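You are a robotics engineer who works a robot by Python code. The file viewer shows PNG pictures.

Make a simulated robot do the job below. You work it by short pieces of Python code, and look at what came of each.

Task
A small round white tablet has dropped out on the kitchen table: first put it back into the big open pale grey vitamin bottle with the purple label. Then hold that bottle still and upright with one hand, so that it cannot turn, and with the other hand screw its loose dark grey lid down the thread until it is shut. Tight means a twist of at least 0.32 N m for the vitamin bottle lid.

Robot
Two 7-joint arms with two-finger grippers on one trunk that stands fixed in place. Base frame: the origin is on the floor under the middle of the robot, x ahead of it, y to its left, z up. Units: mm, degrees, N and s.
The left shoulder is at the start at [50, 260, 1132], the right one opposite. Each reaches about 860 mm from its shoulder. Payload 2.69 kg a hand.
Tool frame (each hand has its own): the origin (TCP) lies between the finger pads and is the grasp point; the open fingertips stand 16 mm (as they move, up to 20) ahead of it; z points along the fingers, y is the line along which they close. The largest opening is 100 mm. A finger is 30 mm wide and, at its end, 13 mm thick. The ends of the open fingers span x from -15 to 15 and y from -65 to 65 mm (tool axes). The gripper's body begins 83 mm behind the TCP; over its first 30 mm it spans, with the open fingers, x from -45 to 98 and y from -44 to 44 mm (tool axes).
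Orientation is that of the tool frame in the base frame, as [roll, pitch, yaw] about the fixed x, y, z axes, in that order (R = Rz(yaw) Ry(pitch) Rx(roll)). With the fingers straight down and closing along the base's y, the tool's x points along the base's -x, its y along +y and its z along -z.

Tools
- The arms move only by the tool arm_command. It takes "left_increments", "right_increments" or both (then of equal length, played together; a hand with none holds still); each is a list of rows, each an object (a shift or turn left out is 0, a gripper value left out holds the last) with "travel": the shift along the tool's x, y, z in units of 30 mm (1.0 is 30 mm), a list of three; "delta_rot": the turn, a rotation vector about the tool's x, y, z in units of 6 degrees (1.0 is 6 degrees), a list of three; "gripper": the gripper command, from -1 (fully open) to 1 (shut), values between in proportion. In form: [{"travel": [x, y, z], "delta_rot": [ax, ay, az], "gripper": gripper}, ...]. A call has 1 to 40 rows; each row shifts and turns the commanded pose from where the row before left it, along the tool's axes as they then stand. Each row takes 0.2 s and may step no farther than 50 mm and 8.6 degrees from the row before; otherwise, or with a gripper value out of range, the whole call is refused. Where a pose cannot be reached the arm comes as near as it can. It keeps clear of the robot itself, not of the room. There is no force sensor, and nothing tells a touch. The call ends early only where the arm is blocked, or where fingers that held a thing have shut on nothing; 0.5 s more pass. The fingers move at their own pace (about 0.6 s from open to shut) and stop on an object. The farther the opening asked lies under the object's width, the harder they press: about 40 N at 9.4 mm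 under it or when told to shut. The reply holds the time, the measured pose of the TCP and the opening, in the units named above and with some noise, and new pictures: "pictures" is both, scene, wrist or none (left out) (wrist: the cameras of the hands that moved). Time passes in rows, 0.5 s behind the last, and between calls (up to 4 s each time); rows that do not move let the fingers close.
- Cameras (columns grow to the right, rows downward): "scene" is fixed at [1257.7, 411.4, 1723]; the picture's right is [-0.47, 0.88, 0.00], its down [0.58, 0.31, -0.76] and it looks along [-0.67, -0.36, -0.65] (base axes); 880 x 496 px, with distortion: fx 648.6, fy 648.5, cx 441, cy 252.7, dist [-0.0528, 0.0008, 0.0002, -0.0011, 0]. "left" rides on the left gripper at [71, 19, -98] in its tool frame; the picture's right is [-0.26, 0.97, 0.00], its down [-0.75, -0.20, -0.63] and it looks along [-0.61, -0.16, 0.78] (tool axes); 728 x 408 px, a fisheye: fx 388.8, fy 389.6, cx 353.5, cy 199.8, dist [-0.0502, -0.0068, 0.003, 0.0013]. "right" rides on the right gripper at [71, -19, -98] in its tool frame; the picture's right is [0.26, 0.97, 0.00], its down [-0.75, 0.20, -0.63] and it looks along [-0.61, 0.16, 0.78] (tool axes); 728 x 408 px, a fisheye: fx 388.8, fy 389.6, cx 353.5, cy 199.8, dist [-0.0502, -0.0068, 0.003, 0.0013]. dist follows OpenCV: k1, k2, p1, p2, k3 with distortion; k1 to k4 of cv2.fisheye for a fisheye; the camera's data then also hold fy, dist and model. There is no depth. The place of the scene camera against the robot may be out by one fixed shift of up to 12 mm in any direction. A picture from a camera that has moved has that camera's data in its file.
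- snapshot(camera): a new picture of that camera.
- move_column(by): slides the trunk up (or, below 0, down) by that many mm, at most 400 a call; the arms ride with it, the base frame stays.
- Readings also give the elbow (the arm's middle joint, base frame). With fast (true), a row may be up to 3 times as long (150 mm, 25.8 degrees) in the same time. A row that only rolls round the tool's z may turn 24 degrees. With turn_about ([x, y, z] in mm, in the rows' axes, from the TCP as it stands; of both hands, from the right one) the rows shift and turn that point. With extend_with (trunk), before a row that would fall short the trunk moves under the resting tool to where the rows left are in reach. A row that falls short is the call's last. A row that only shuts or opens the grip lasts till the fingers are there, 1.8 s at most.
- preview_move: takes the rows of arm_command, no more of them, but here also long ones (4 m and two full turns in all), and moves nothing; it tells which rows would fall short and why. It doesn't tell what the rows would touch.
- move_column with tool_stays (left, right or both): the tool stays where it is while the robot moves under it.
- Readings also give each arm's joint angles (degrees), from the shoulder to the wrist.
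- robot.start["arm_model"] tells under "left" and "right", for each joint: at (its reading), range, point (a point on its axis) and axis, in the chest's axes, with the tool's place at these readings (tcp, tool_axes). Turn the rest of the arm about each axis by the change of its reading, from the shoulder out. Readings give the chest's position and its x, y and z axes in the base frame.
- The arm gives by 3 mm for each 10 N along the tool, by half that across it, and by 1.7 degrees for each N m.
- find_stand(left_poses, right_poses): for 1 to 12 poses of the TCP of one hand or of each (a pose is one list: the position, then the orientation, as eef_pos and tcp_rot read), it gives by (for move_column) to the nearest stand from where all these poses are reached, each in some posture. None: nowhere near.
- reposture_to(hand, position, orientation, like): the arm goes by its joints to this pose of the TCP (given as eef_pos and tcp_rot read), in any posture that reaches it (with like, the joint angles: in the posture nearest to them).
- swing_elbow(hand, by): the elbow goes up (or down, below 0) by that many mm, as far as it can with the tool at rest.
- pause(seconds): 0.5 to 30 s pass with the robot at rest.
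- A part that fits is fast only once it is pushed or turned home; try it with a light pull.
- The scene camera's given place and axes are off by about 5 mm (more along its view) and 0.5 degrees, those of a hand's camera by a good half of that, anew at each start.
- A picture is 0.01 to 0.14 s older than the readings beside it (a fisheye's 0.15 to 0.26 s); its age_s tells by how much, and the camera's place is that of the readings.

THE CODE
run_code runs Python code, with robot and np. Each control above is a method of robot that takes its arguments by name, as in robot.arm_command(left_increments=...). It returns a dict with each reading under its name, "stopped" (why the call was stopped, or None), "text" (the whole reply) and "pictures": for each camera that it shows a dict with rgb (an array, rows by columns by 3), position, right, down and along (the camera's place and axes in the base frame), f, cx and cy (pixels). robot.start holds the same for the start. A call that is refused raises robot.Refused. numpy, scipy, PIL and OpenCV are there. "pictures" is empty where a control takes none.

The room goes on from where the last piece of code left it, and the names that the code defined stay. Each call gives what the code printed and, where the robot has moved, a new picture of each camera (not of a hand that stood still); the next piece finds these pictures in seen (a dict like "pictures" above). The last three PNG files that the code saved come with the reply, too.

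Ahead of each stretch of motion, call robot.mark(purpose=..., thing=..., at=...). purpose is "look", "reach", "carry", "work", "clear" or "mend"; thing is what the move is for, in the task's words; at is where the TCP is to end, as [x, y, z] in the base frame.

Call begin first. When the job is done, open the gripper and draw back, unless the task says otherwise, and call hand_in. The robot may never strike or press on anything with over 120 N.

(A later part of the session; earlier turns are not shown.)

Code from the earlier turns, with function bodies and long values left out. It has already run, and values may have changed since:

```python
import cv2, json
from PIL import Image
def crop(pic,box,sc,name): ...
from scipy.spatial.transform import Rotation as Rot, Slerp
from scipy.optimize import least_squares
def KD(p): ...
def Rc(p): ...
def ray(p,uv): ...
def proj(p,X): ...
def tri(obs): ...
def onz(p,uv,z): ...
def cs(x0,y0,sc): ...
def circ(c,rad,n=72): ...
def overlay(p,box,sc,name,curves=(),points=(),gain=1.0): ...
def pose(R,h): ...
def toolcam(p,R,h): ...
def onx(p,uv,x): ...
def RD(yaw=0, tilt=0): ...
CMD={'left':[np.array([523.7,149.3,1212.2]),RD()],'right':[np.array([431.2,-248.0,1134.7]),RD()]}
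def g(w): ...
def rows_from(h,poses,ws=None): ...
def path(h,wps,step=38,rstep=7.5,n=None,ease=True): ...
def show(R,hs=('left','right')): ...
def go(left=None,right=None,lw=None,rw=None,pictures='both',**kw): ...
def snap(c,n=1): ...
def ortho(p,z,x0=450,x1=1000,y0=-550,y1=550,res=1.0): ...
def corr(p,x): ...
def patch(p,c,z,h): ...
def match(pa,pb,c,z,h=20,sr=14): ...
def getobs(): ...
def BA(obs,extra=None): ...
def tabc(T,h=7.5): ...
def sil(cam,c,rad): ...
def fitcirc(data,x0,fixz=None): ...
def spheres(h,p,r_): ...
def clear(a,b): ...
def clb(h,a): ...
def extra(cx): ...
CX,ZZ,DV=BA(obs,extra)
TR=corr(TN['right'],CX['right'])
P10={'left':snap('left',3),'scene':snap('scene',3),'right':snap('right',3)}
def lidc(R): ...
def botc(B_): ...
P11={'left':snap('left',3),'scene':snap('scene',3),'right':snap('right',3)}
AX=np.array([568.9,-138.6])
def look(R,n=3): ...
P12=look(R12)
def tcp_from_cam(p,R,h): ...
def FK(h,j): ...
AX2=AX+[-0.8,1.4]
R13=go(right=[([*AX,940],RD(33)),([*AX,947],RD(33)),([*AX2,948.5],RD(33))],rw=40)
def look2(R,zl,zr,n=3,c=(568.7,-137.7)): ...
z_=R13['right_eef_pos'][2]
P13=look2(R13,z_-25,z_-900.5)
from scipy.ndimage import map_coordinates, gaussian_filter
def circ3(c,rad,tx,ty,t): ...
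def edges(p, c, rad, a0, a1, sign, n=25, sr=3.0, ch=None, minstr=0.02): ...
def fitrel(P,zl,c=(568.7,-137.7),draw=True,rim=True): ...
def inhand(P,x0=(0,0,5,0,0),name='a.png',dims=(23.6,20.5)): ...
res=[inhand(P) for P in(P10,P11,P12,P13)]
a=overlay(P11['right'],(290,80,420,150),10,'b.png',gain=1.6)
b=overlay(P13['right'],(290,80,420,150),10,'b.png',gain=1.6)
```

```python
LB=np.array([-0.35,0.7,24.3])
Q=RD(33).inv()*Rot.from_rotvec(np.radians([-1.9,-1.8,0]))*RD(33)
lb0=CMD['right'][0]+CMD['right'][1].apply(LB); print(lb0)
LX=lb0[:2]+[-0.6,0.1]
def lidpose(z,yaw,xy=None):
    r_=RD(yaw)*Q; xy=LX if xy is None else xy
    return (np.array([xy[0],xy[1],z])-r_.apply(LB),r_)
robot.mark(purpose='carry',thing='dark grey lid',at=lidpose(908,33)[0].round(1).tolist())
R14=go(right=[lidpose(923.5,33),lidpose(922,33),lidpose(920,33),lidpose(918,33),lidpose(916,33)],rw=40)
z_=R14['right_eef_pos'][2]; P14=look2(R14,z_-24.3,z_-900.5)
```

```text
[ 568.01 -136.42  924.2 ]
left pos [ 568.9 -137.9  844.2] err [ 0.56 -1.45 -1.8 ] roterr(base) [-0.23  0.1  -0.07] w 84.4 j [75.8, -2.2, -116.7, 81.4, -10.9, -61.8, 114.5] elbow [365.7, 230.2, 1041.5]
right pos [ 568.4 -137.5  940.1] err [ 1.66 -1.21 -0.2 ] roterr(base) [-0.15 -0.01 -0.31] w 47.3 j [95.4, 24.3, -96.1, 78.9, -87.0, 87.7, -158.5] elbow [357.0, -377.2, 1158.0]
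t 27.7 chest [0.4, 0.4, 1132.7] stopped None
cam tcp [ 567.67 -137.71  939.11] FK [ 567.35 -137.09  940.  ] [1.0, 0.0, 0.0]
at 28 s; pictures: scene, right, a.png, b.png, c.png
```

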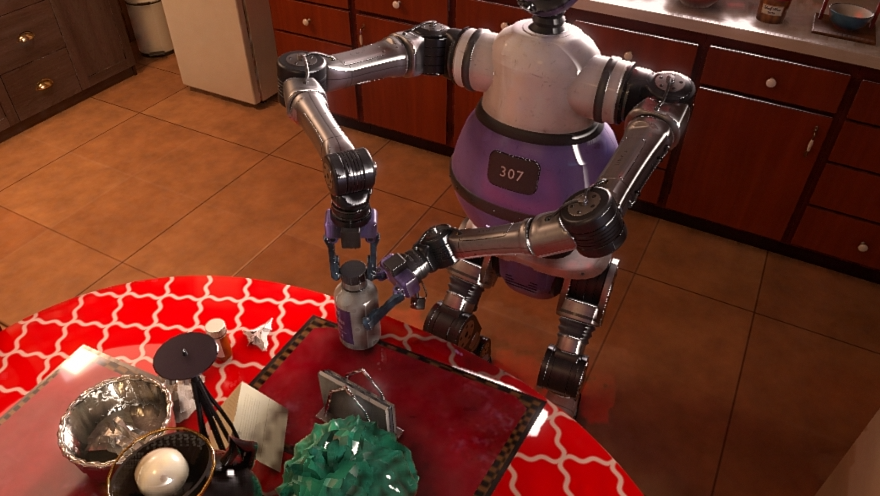

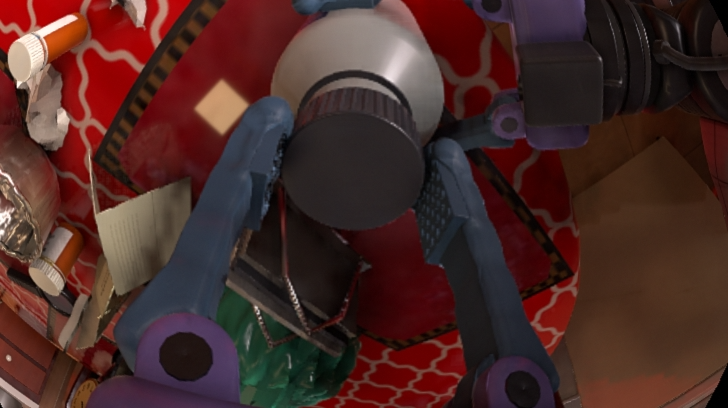

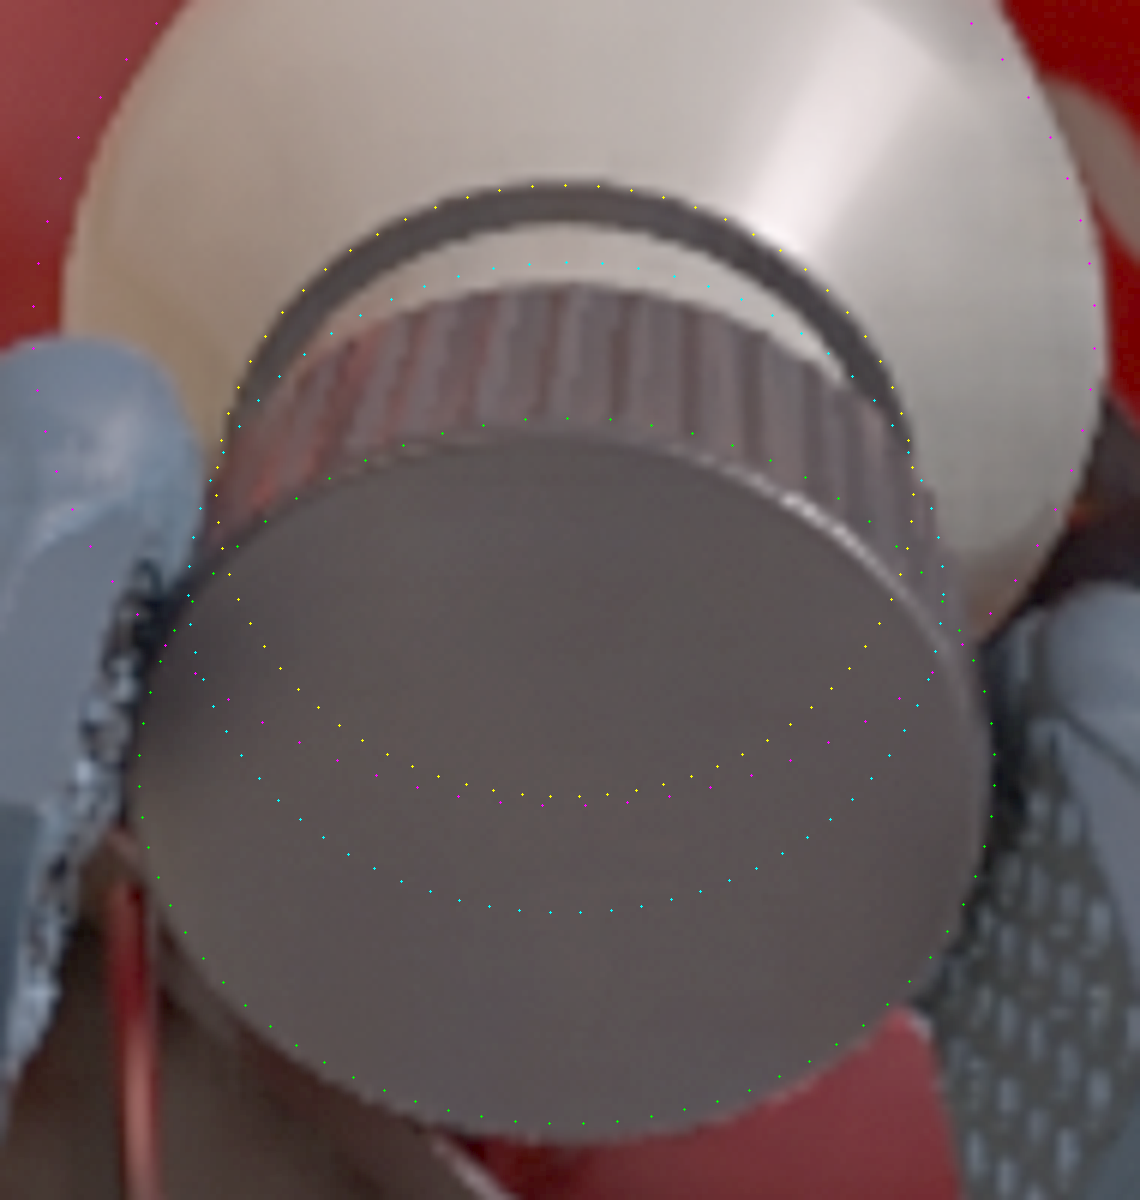

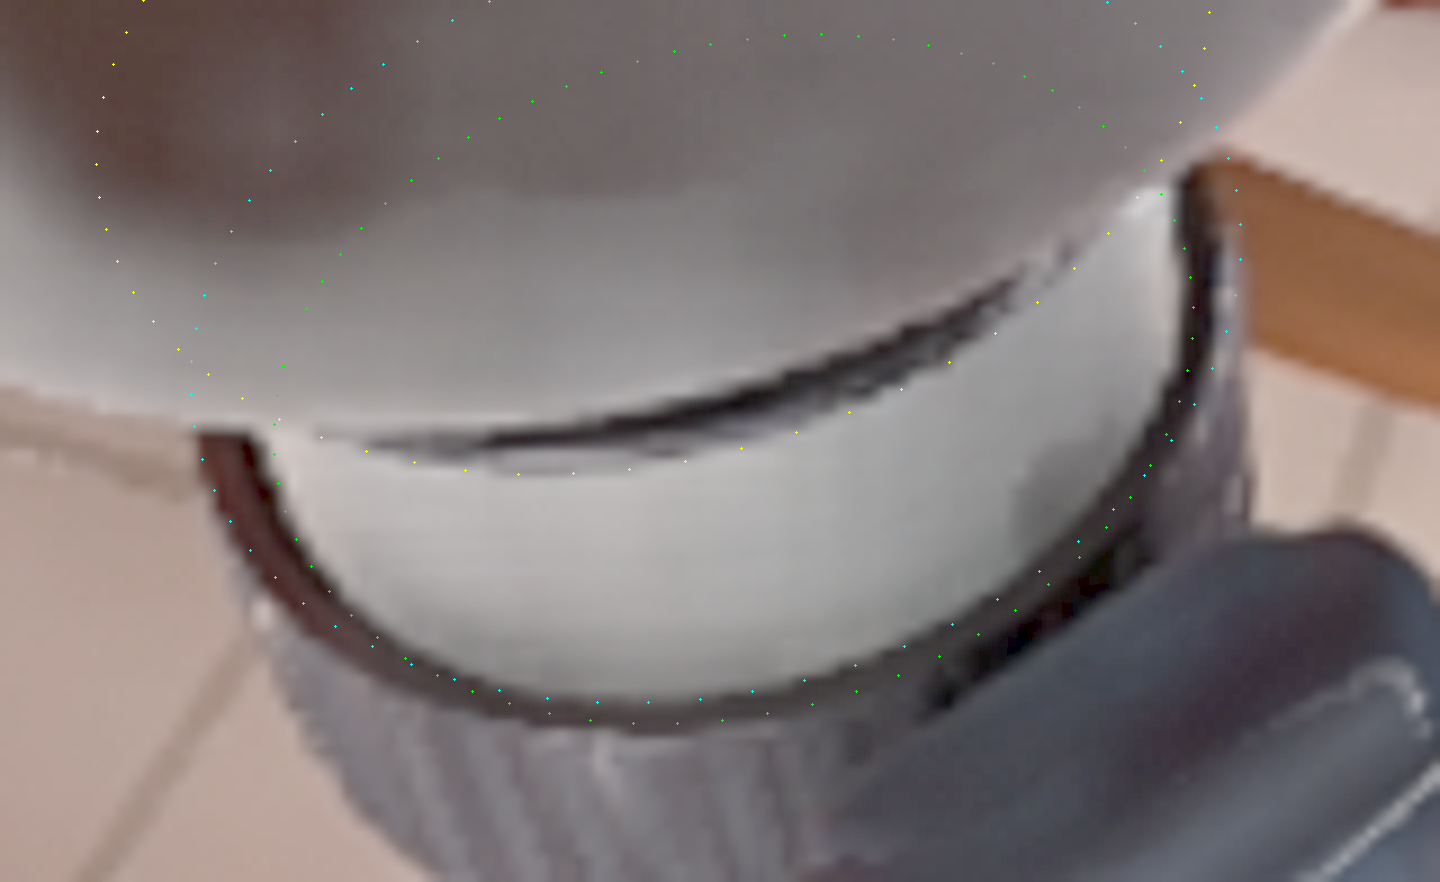

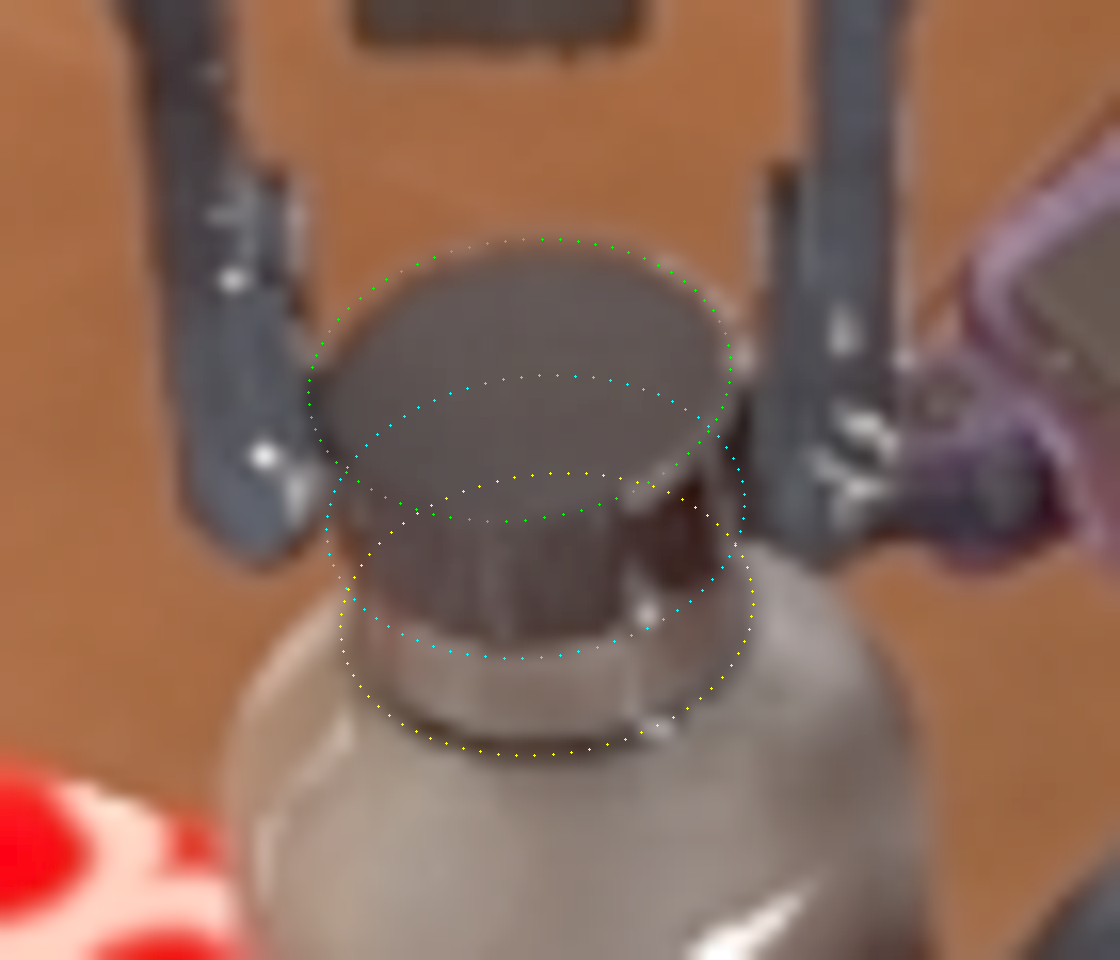

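```python
LX=LX+[0.4,0]
R15=go(right=[lidpose(z,33) for z in(913,910,907.5,905.5)],rw=40)
z_=R15['right_eef_pos'][2]; P15=look2(R15,z_-24.3,z_-900.5)
```

```text
left pos [ 568.6 -137.7  844.3] err [ 0.26 -1.25 -1.7 ] roterr(base) [-0.23  0.1  -0.07] w 84.4 j [75.8, -2.2, -116.8, 81.4, -11.0, -61.9, 114.6] elbow [365.7, 230.2, 1041.5]
right pos [ 567.6 -137.6  931.3] err [ 0.46 -1.31  1.5 ] roterr(base) [-0.4  -0.17 -0.21] w 47.3 j [94.7, 24.1, -96.5, 78.8, -87.8, 87.1, -158.4] elbow [359.1, -373.5, 1155.3]
t 28.8 chest [0.2, 0.5, 1132.7] stopped None
cam tcp [ 567.46 -138.05  931.44] FK [ 568.06 -137.15  931.54] [1.0, 0.0, 0.0002]
at 29 s; pictures: scene, right, a.png, b.png, c.png
```

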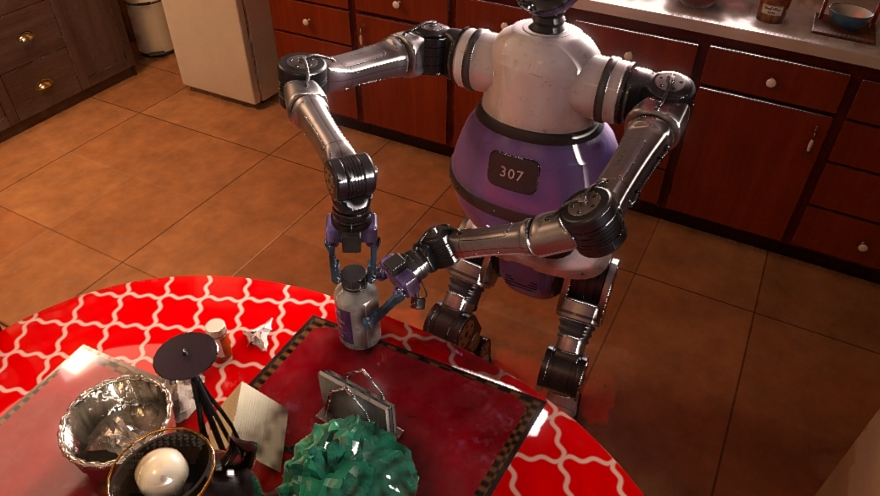

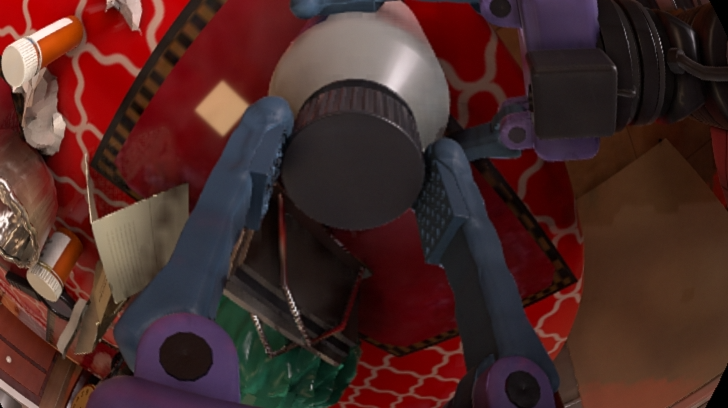

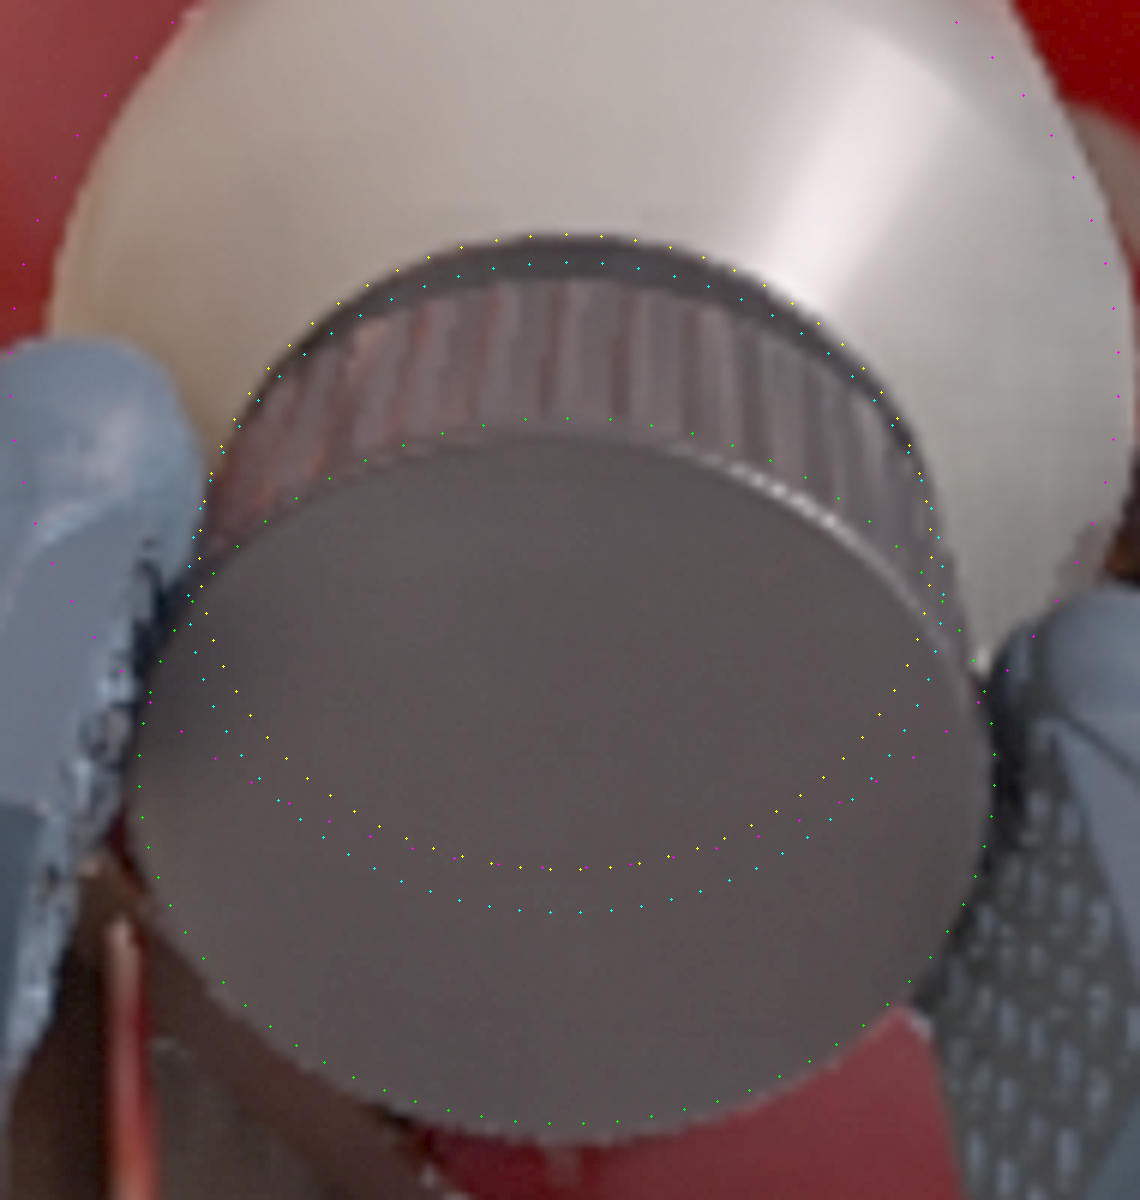

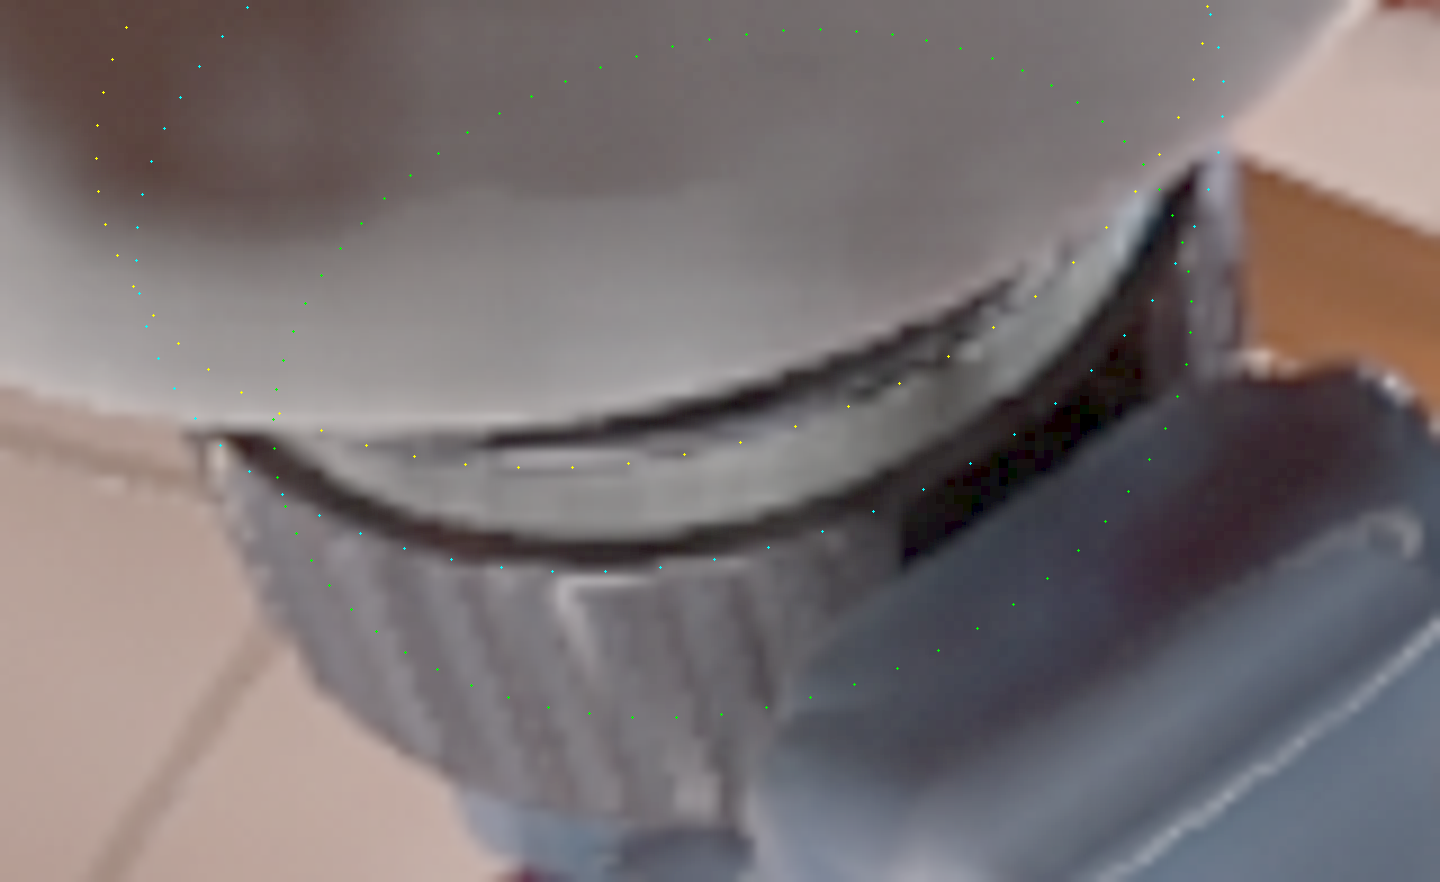

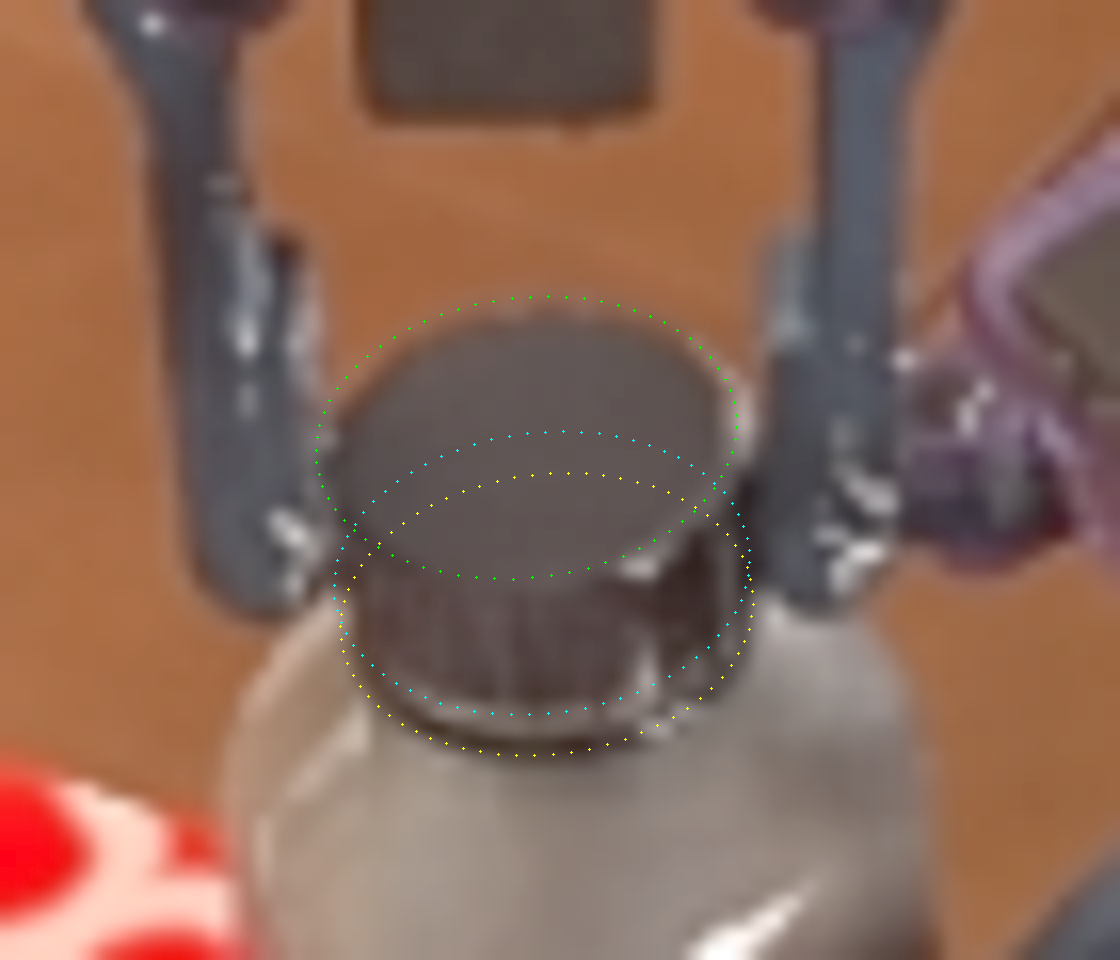

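```python
robot.mark(purpose='work',thing='dark grey lid',at=lidpose(902,-147)[0].round(1).tolist())
def turn(y0,y1,z0,z1,w=43,step=8.4):
    n=int(np.ceil(abs(y1-y0)/step)); return go(right=[lidpose(z0+(z1-z0)*t,y0+(y1-y0)*t) for t in np.arange(1,n+1)/n],rw=w)
R16=turn(33,-147,905.3,903.5)
def look3(R,n=3):
    P={'left':snap('left',n),'scene':snap('scene',n),'right':snap('right',n)}
    print('cam tcp',tcp_from_cam(P['right'],R,'right'),R['chest axes'][0],[t for t in R['text'].split('\n') if 'right joints allow' in t])
    for h in('left','right'):
        p,r_=FK(h,R[h+'_joint angles']); print(h,'FK',p,np.degrees((r_*CMD[h][1].inv()).as_rotvec()))
    overlay(P['right'],(240,20,470,240),5,'a.png',gain=1.7)
    overlay(P['left'],(320,310,480,408),9,'b.png',gain=2.0)
    overlay(P['scene'],(290,220,470,370),5,'c.png',gain=1.5)
    return P
P16=look3(R16)
```

```text
left pos [ 568.8 -137.5  844.2] err [ 0.46 -1.05 -1.8 ] roterr(base) [-0.23  0.1  -0.07] w 84.4 j [75.8, -2.1, -116.7, 81.5, -11.0, -61.8, 114.6] elbow [365.7, 230.2, 1041.5]
right pos [ 569.6 -137.7  929.4] err [ 1.11 -1.35  1.6 ] roterr(base) [ 0.09  0.09 -0.11] w 47.3 j [97.3, 24.0, -101.6, 75.2, -78.4, 83.2, 16.9] elbow [355.4, -375.4, 1167.8]
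t 33.6 chest [0.3, 0.5, 1132.7] stopped None
cam tcp [ 570.46 -136.57  929.44] [1.0, 0.0, 0.0001] ["right joints allow a turn about the tool's z of: [160.0, -190.0]"]
left FK [ 568.27 -136.97  845.5 ] [-0.3   0.19  0.03]
right FK [ 569.76 -137.8   928.77] [ 0.13  0.25 -0.21]
at 34 s; pictures: scene, right, a.png, b.png, c.png
```

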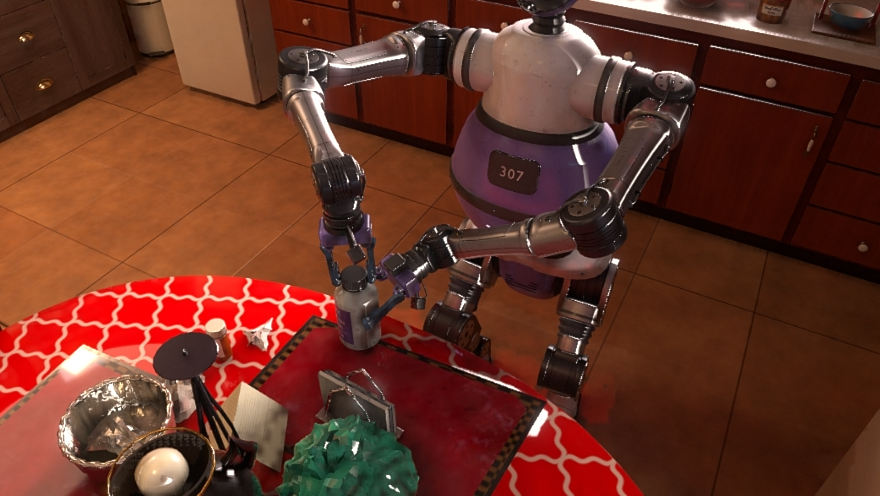

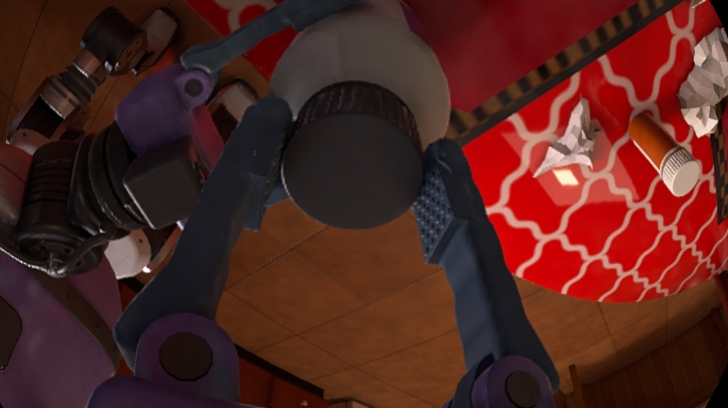

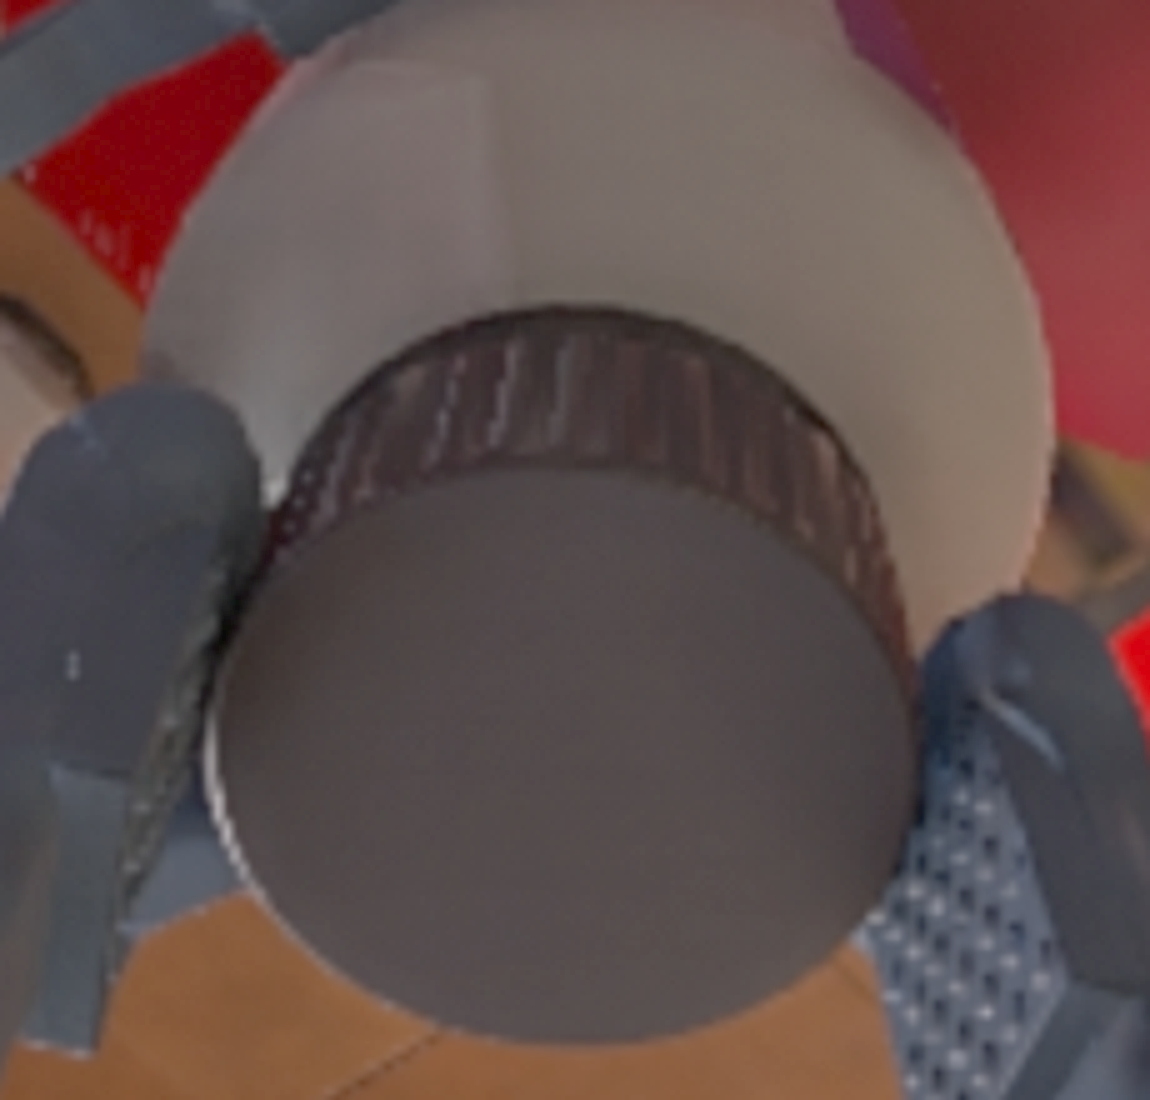

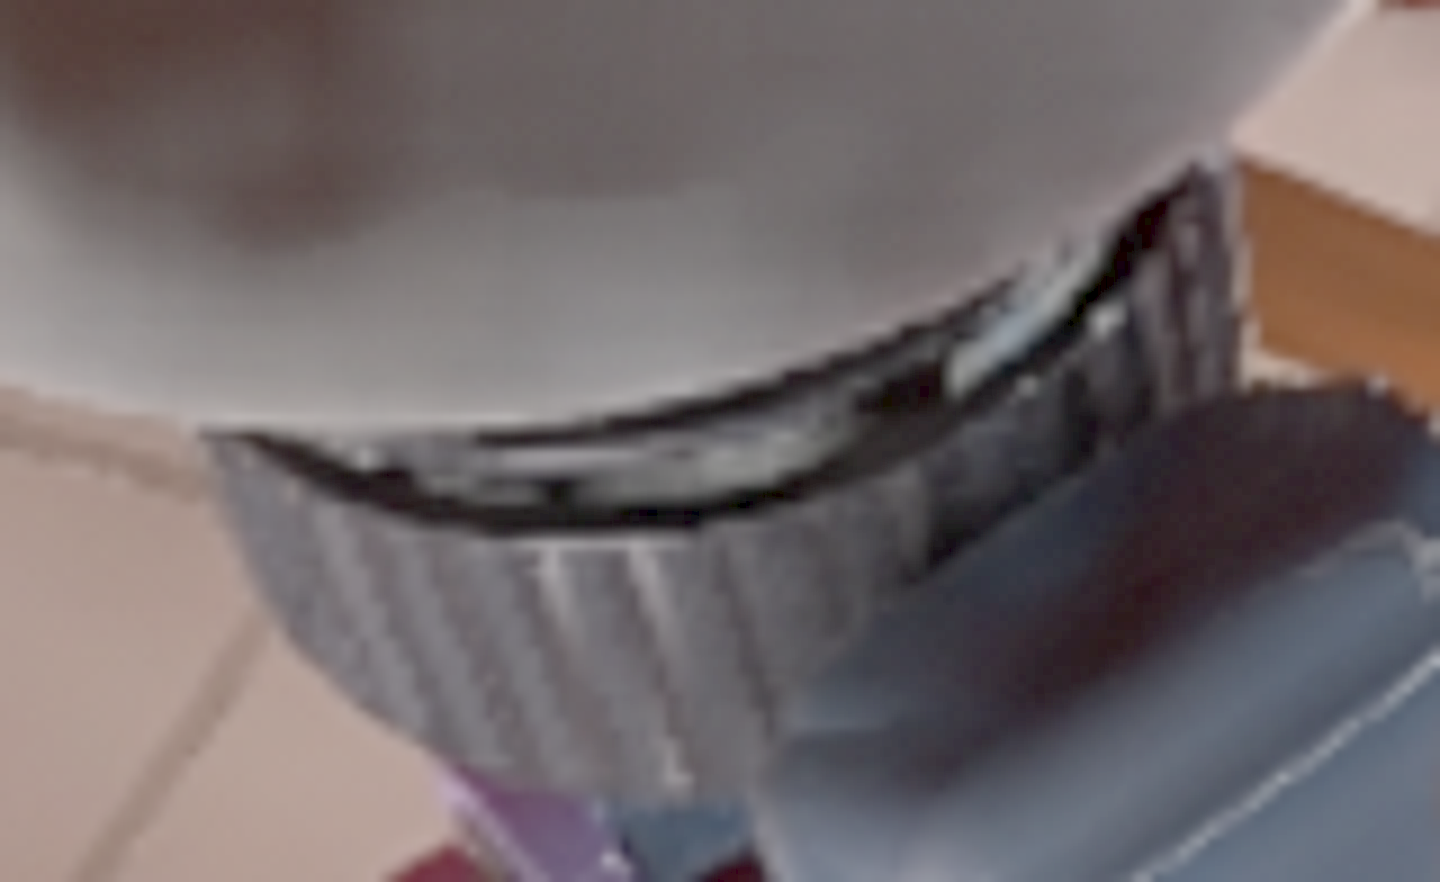

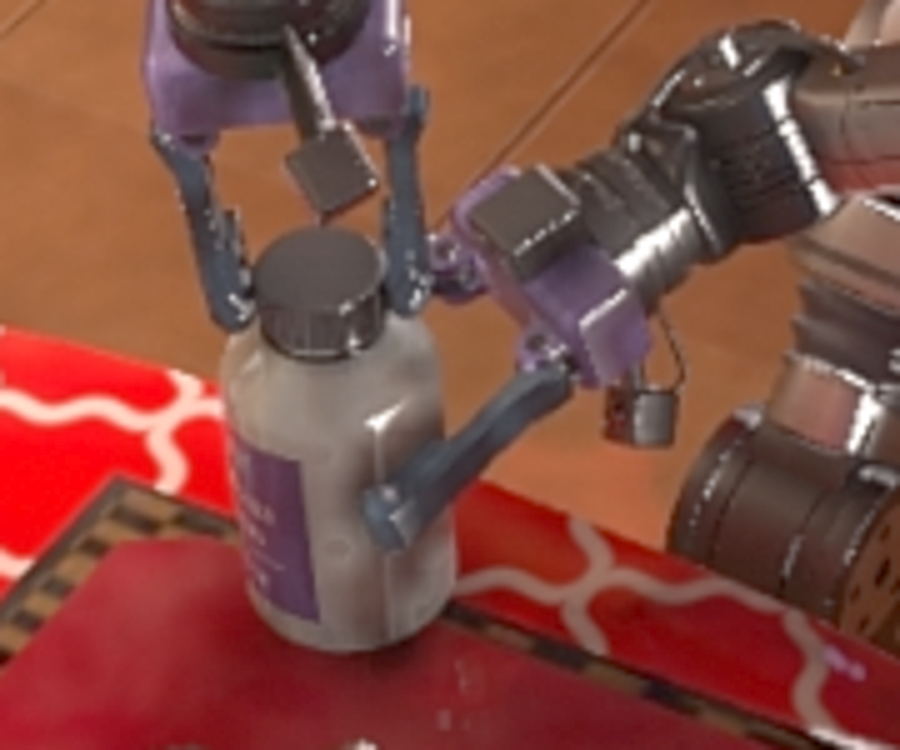

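```python
R17=turn(-147,-295,903.5,902.0)
P17=look3(R17)
```

```text
left pos [ 568.5 -137.9  844.3] err [ 0.16 -1.45 -1.7 ] roterr(base) [-0.25  0.   -0.87] w 84.4 j [75.9, -1.8, -116.9, 81.7, -11.7, -61.0, 114.8] elbow [365.2, 233.8, 1041.1]
right pos [ 568.3 -136.9  926.3] err [ 1.08 -0.24 -0.  ] roterr(base) [0.14 0.24 1.09] w 47.7 j [103.1, 23.1, -110.6, 79.5, -77.2, 76.5, 167.0] elbow [355.0, -371.0, 1194.6]
t 37.5 chest [0.4, 0.6, 1132.7] stopped None
cam tcp [ 569.15 -136.88  926.14] [1.0, 0.0, 0.0] ["right joints allow a turn about the tool's z of: [0.0, -340.0]"]
left FK [ 567.7  -137.45  845.36] [-0.26  0.01 -0.89]
right FK [ 568.52 -137.02  926.08] [0.09 0.27 1.06]
at 37 s; pictures: scene, right, a.png, b.png, c.png
```

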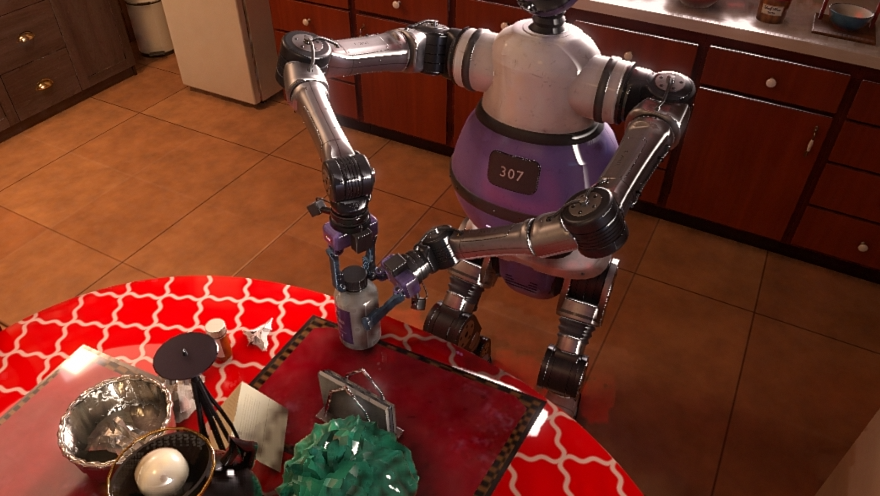

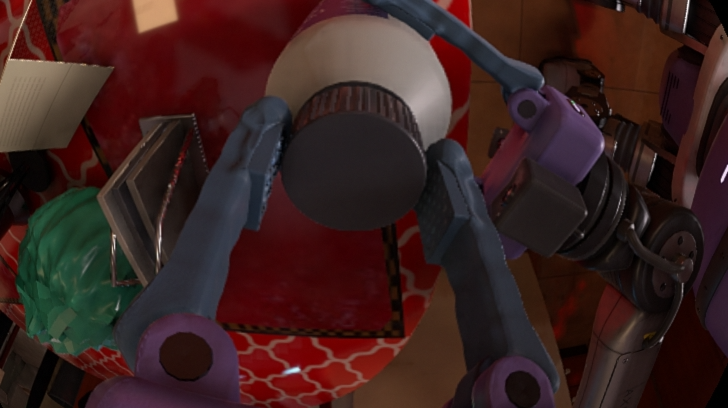

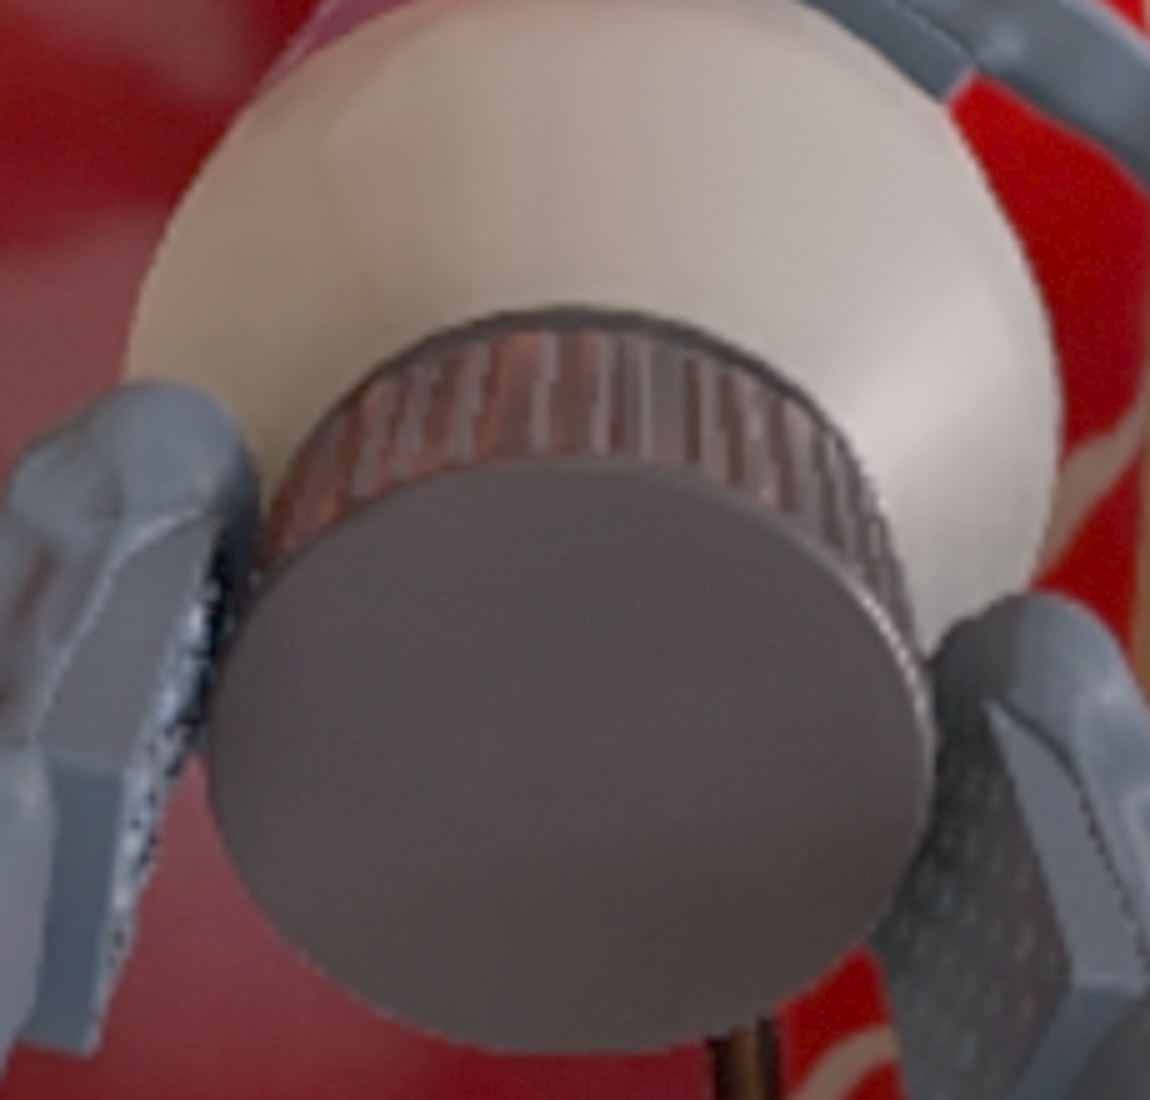

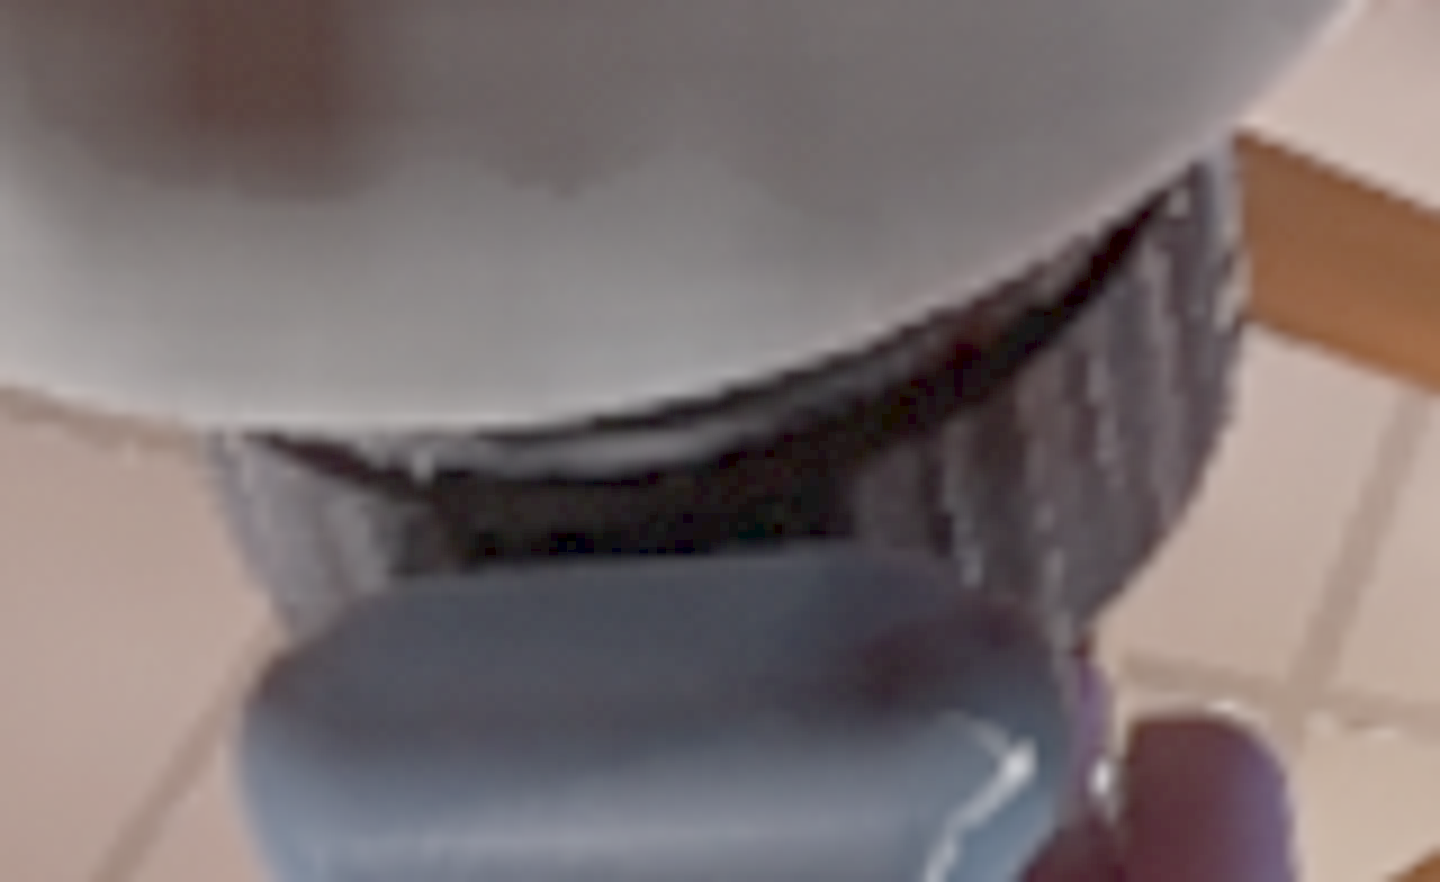

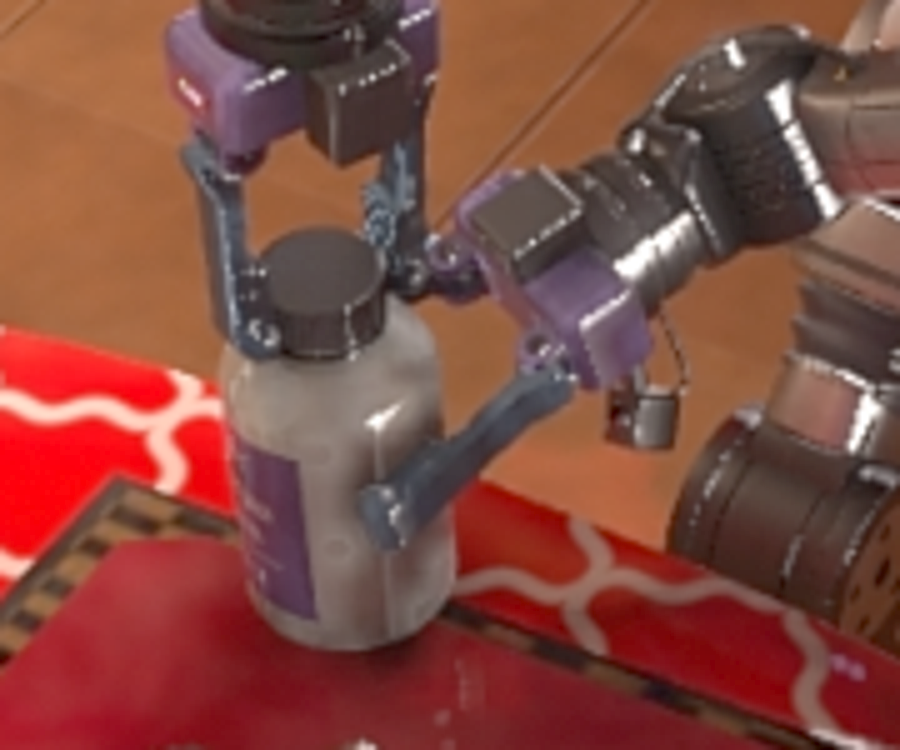

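```python
def camrot(pa,pb,mask):
    ga=cv2.cvtColor(pa['rgb'],cv2.COLOR_RGB2GRAY); gb=cv2.cvtColor(pb['rgb'],cv2.COLOR_RGB2GRAY)
    p0=cv2.goodFeaturesToTrack(ga,150,0.02,6,mask=mask); p1,st,_=cv2.calcOpticalFlowPyrLK(ga,gb,p0,None,winSize=(15,15))
    A_=np.array([ray(pa,u)[1] for u in p0[st==1]]); B_=np.array([ray(pa,u)[1] for u in p1[st==1]]); w=np.ones(len(A_))
    for i in range(8):
        r_=Rot.align_vectors(A_,B_,weights=w)[0]; e=np.degrees(np.linalg.norm(A_-r_.apply(B_),axis=1)); w=1/(1+(e/0.05)**2)
    return np.degrees(r_.as_rotvec()),np.median(e),len(A_)
m=np.zeros((408,728),np.uint8); m[170:400,10:135]=255; m[100:300,630:715]=255
print('left hand turn from its picture: rest->half turn',camrot(P15['left'],P16['left'],m),' half turn->now',camrot(P16['left'],P17['left'],m))
ims=[overlay(P['left'],(330,325,470,385),9,'a.png',gain=2.4) for P in(P15,P16,P17)]; Image.fromarray(np.vstack(ims)).save('a.png')
pl_,rl_=pose(R17,'left'); pr_,rr_=pose(R17,'right')
blk=pl_+rl_.apply([[x,y,-83] for x in(-45,-30,-15) for y in np.linspace(-44,44,9)]); fg=pr_+rr_.apply([[x,y,z] for x in(-15,0,15) for y in(-46,46) for z in(20,0,-20)])
print('gap right fingers to left palm',np.linalg.norm(blk[:,None]-fg[None],axis=2).min())
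```

```text
left hand turn from its picture: rest->half turn (array([-0.16, -0.  , -0.05]), np.float64(0.04988382600782733), 130)  half turn->now (array([-0.  , -0.1 , -0.89]), np.float64(0.033973743476398206), 129)
gap right fingers to left palm 24.878642888479405
at 37 s; pictures: a.png
```

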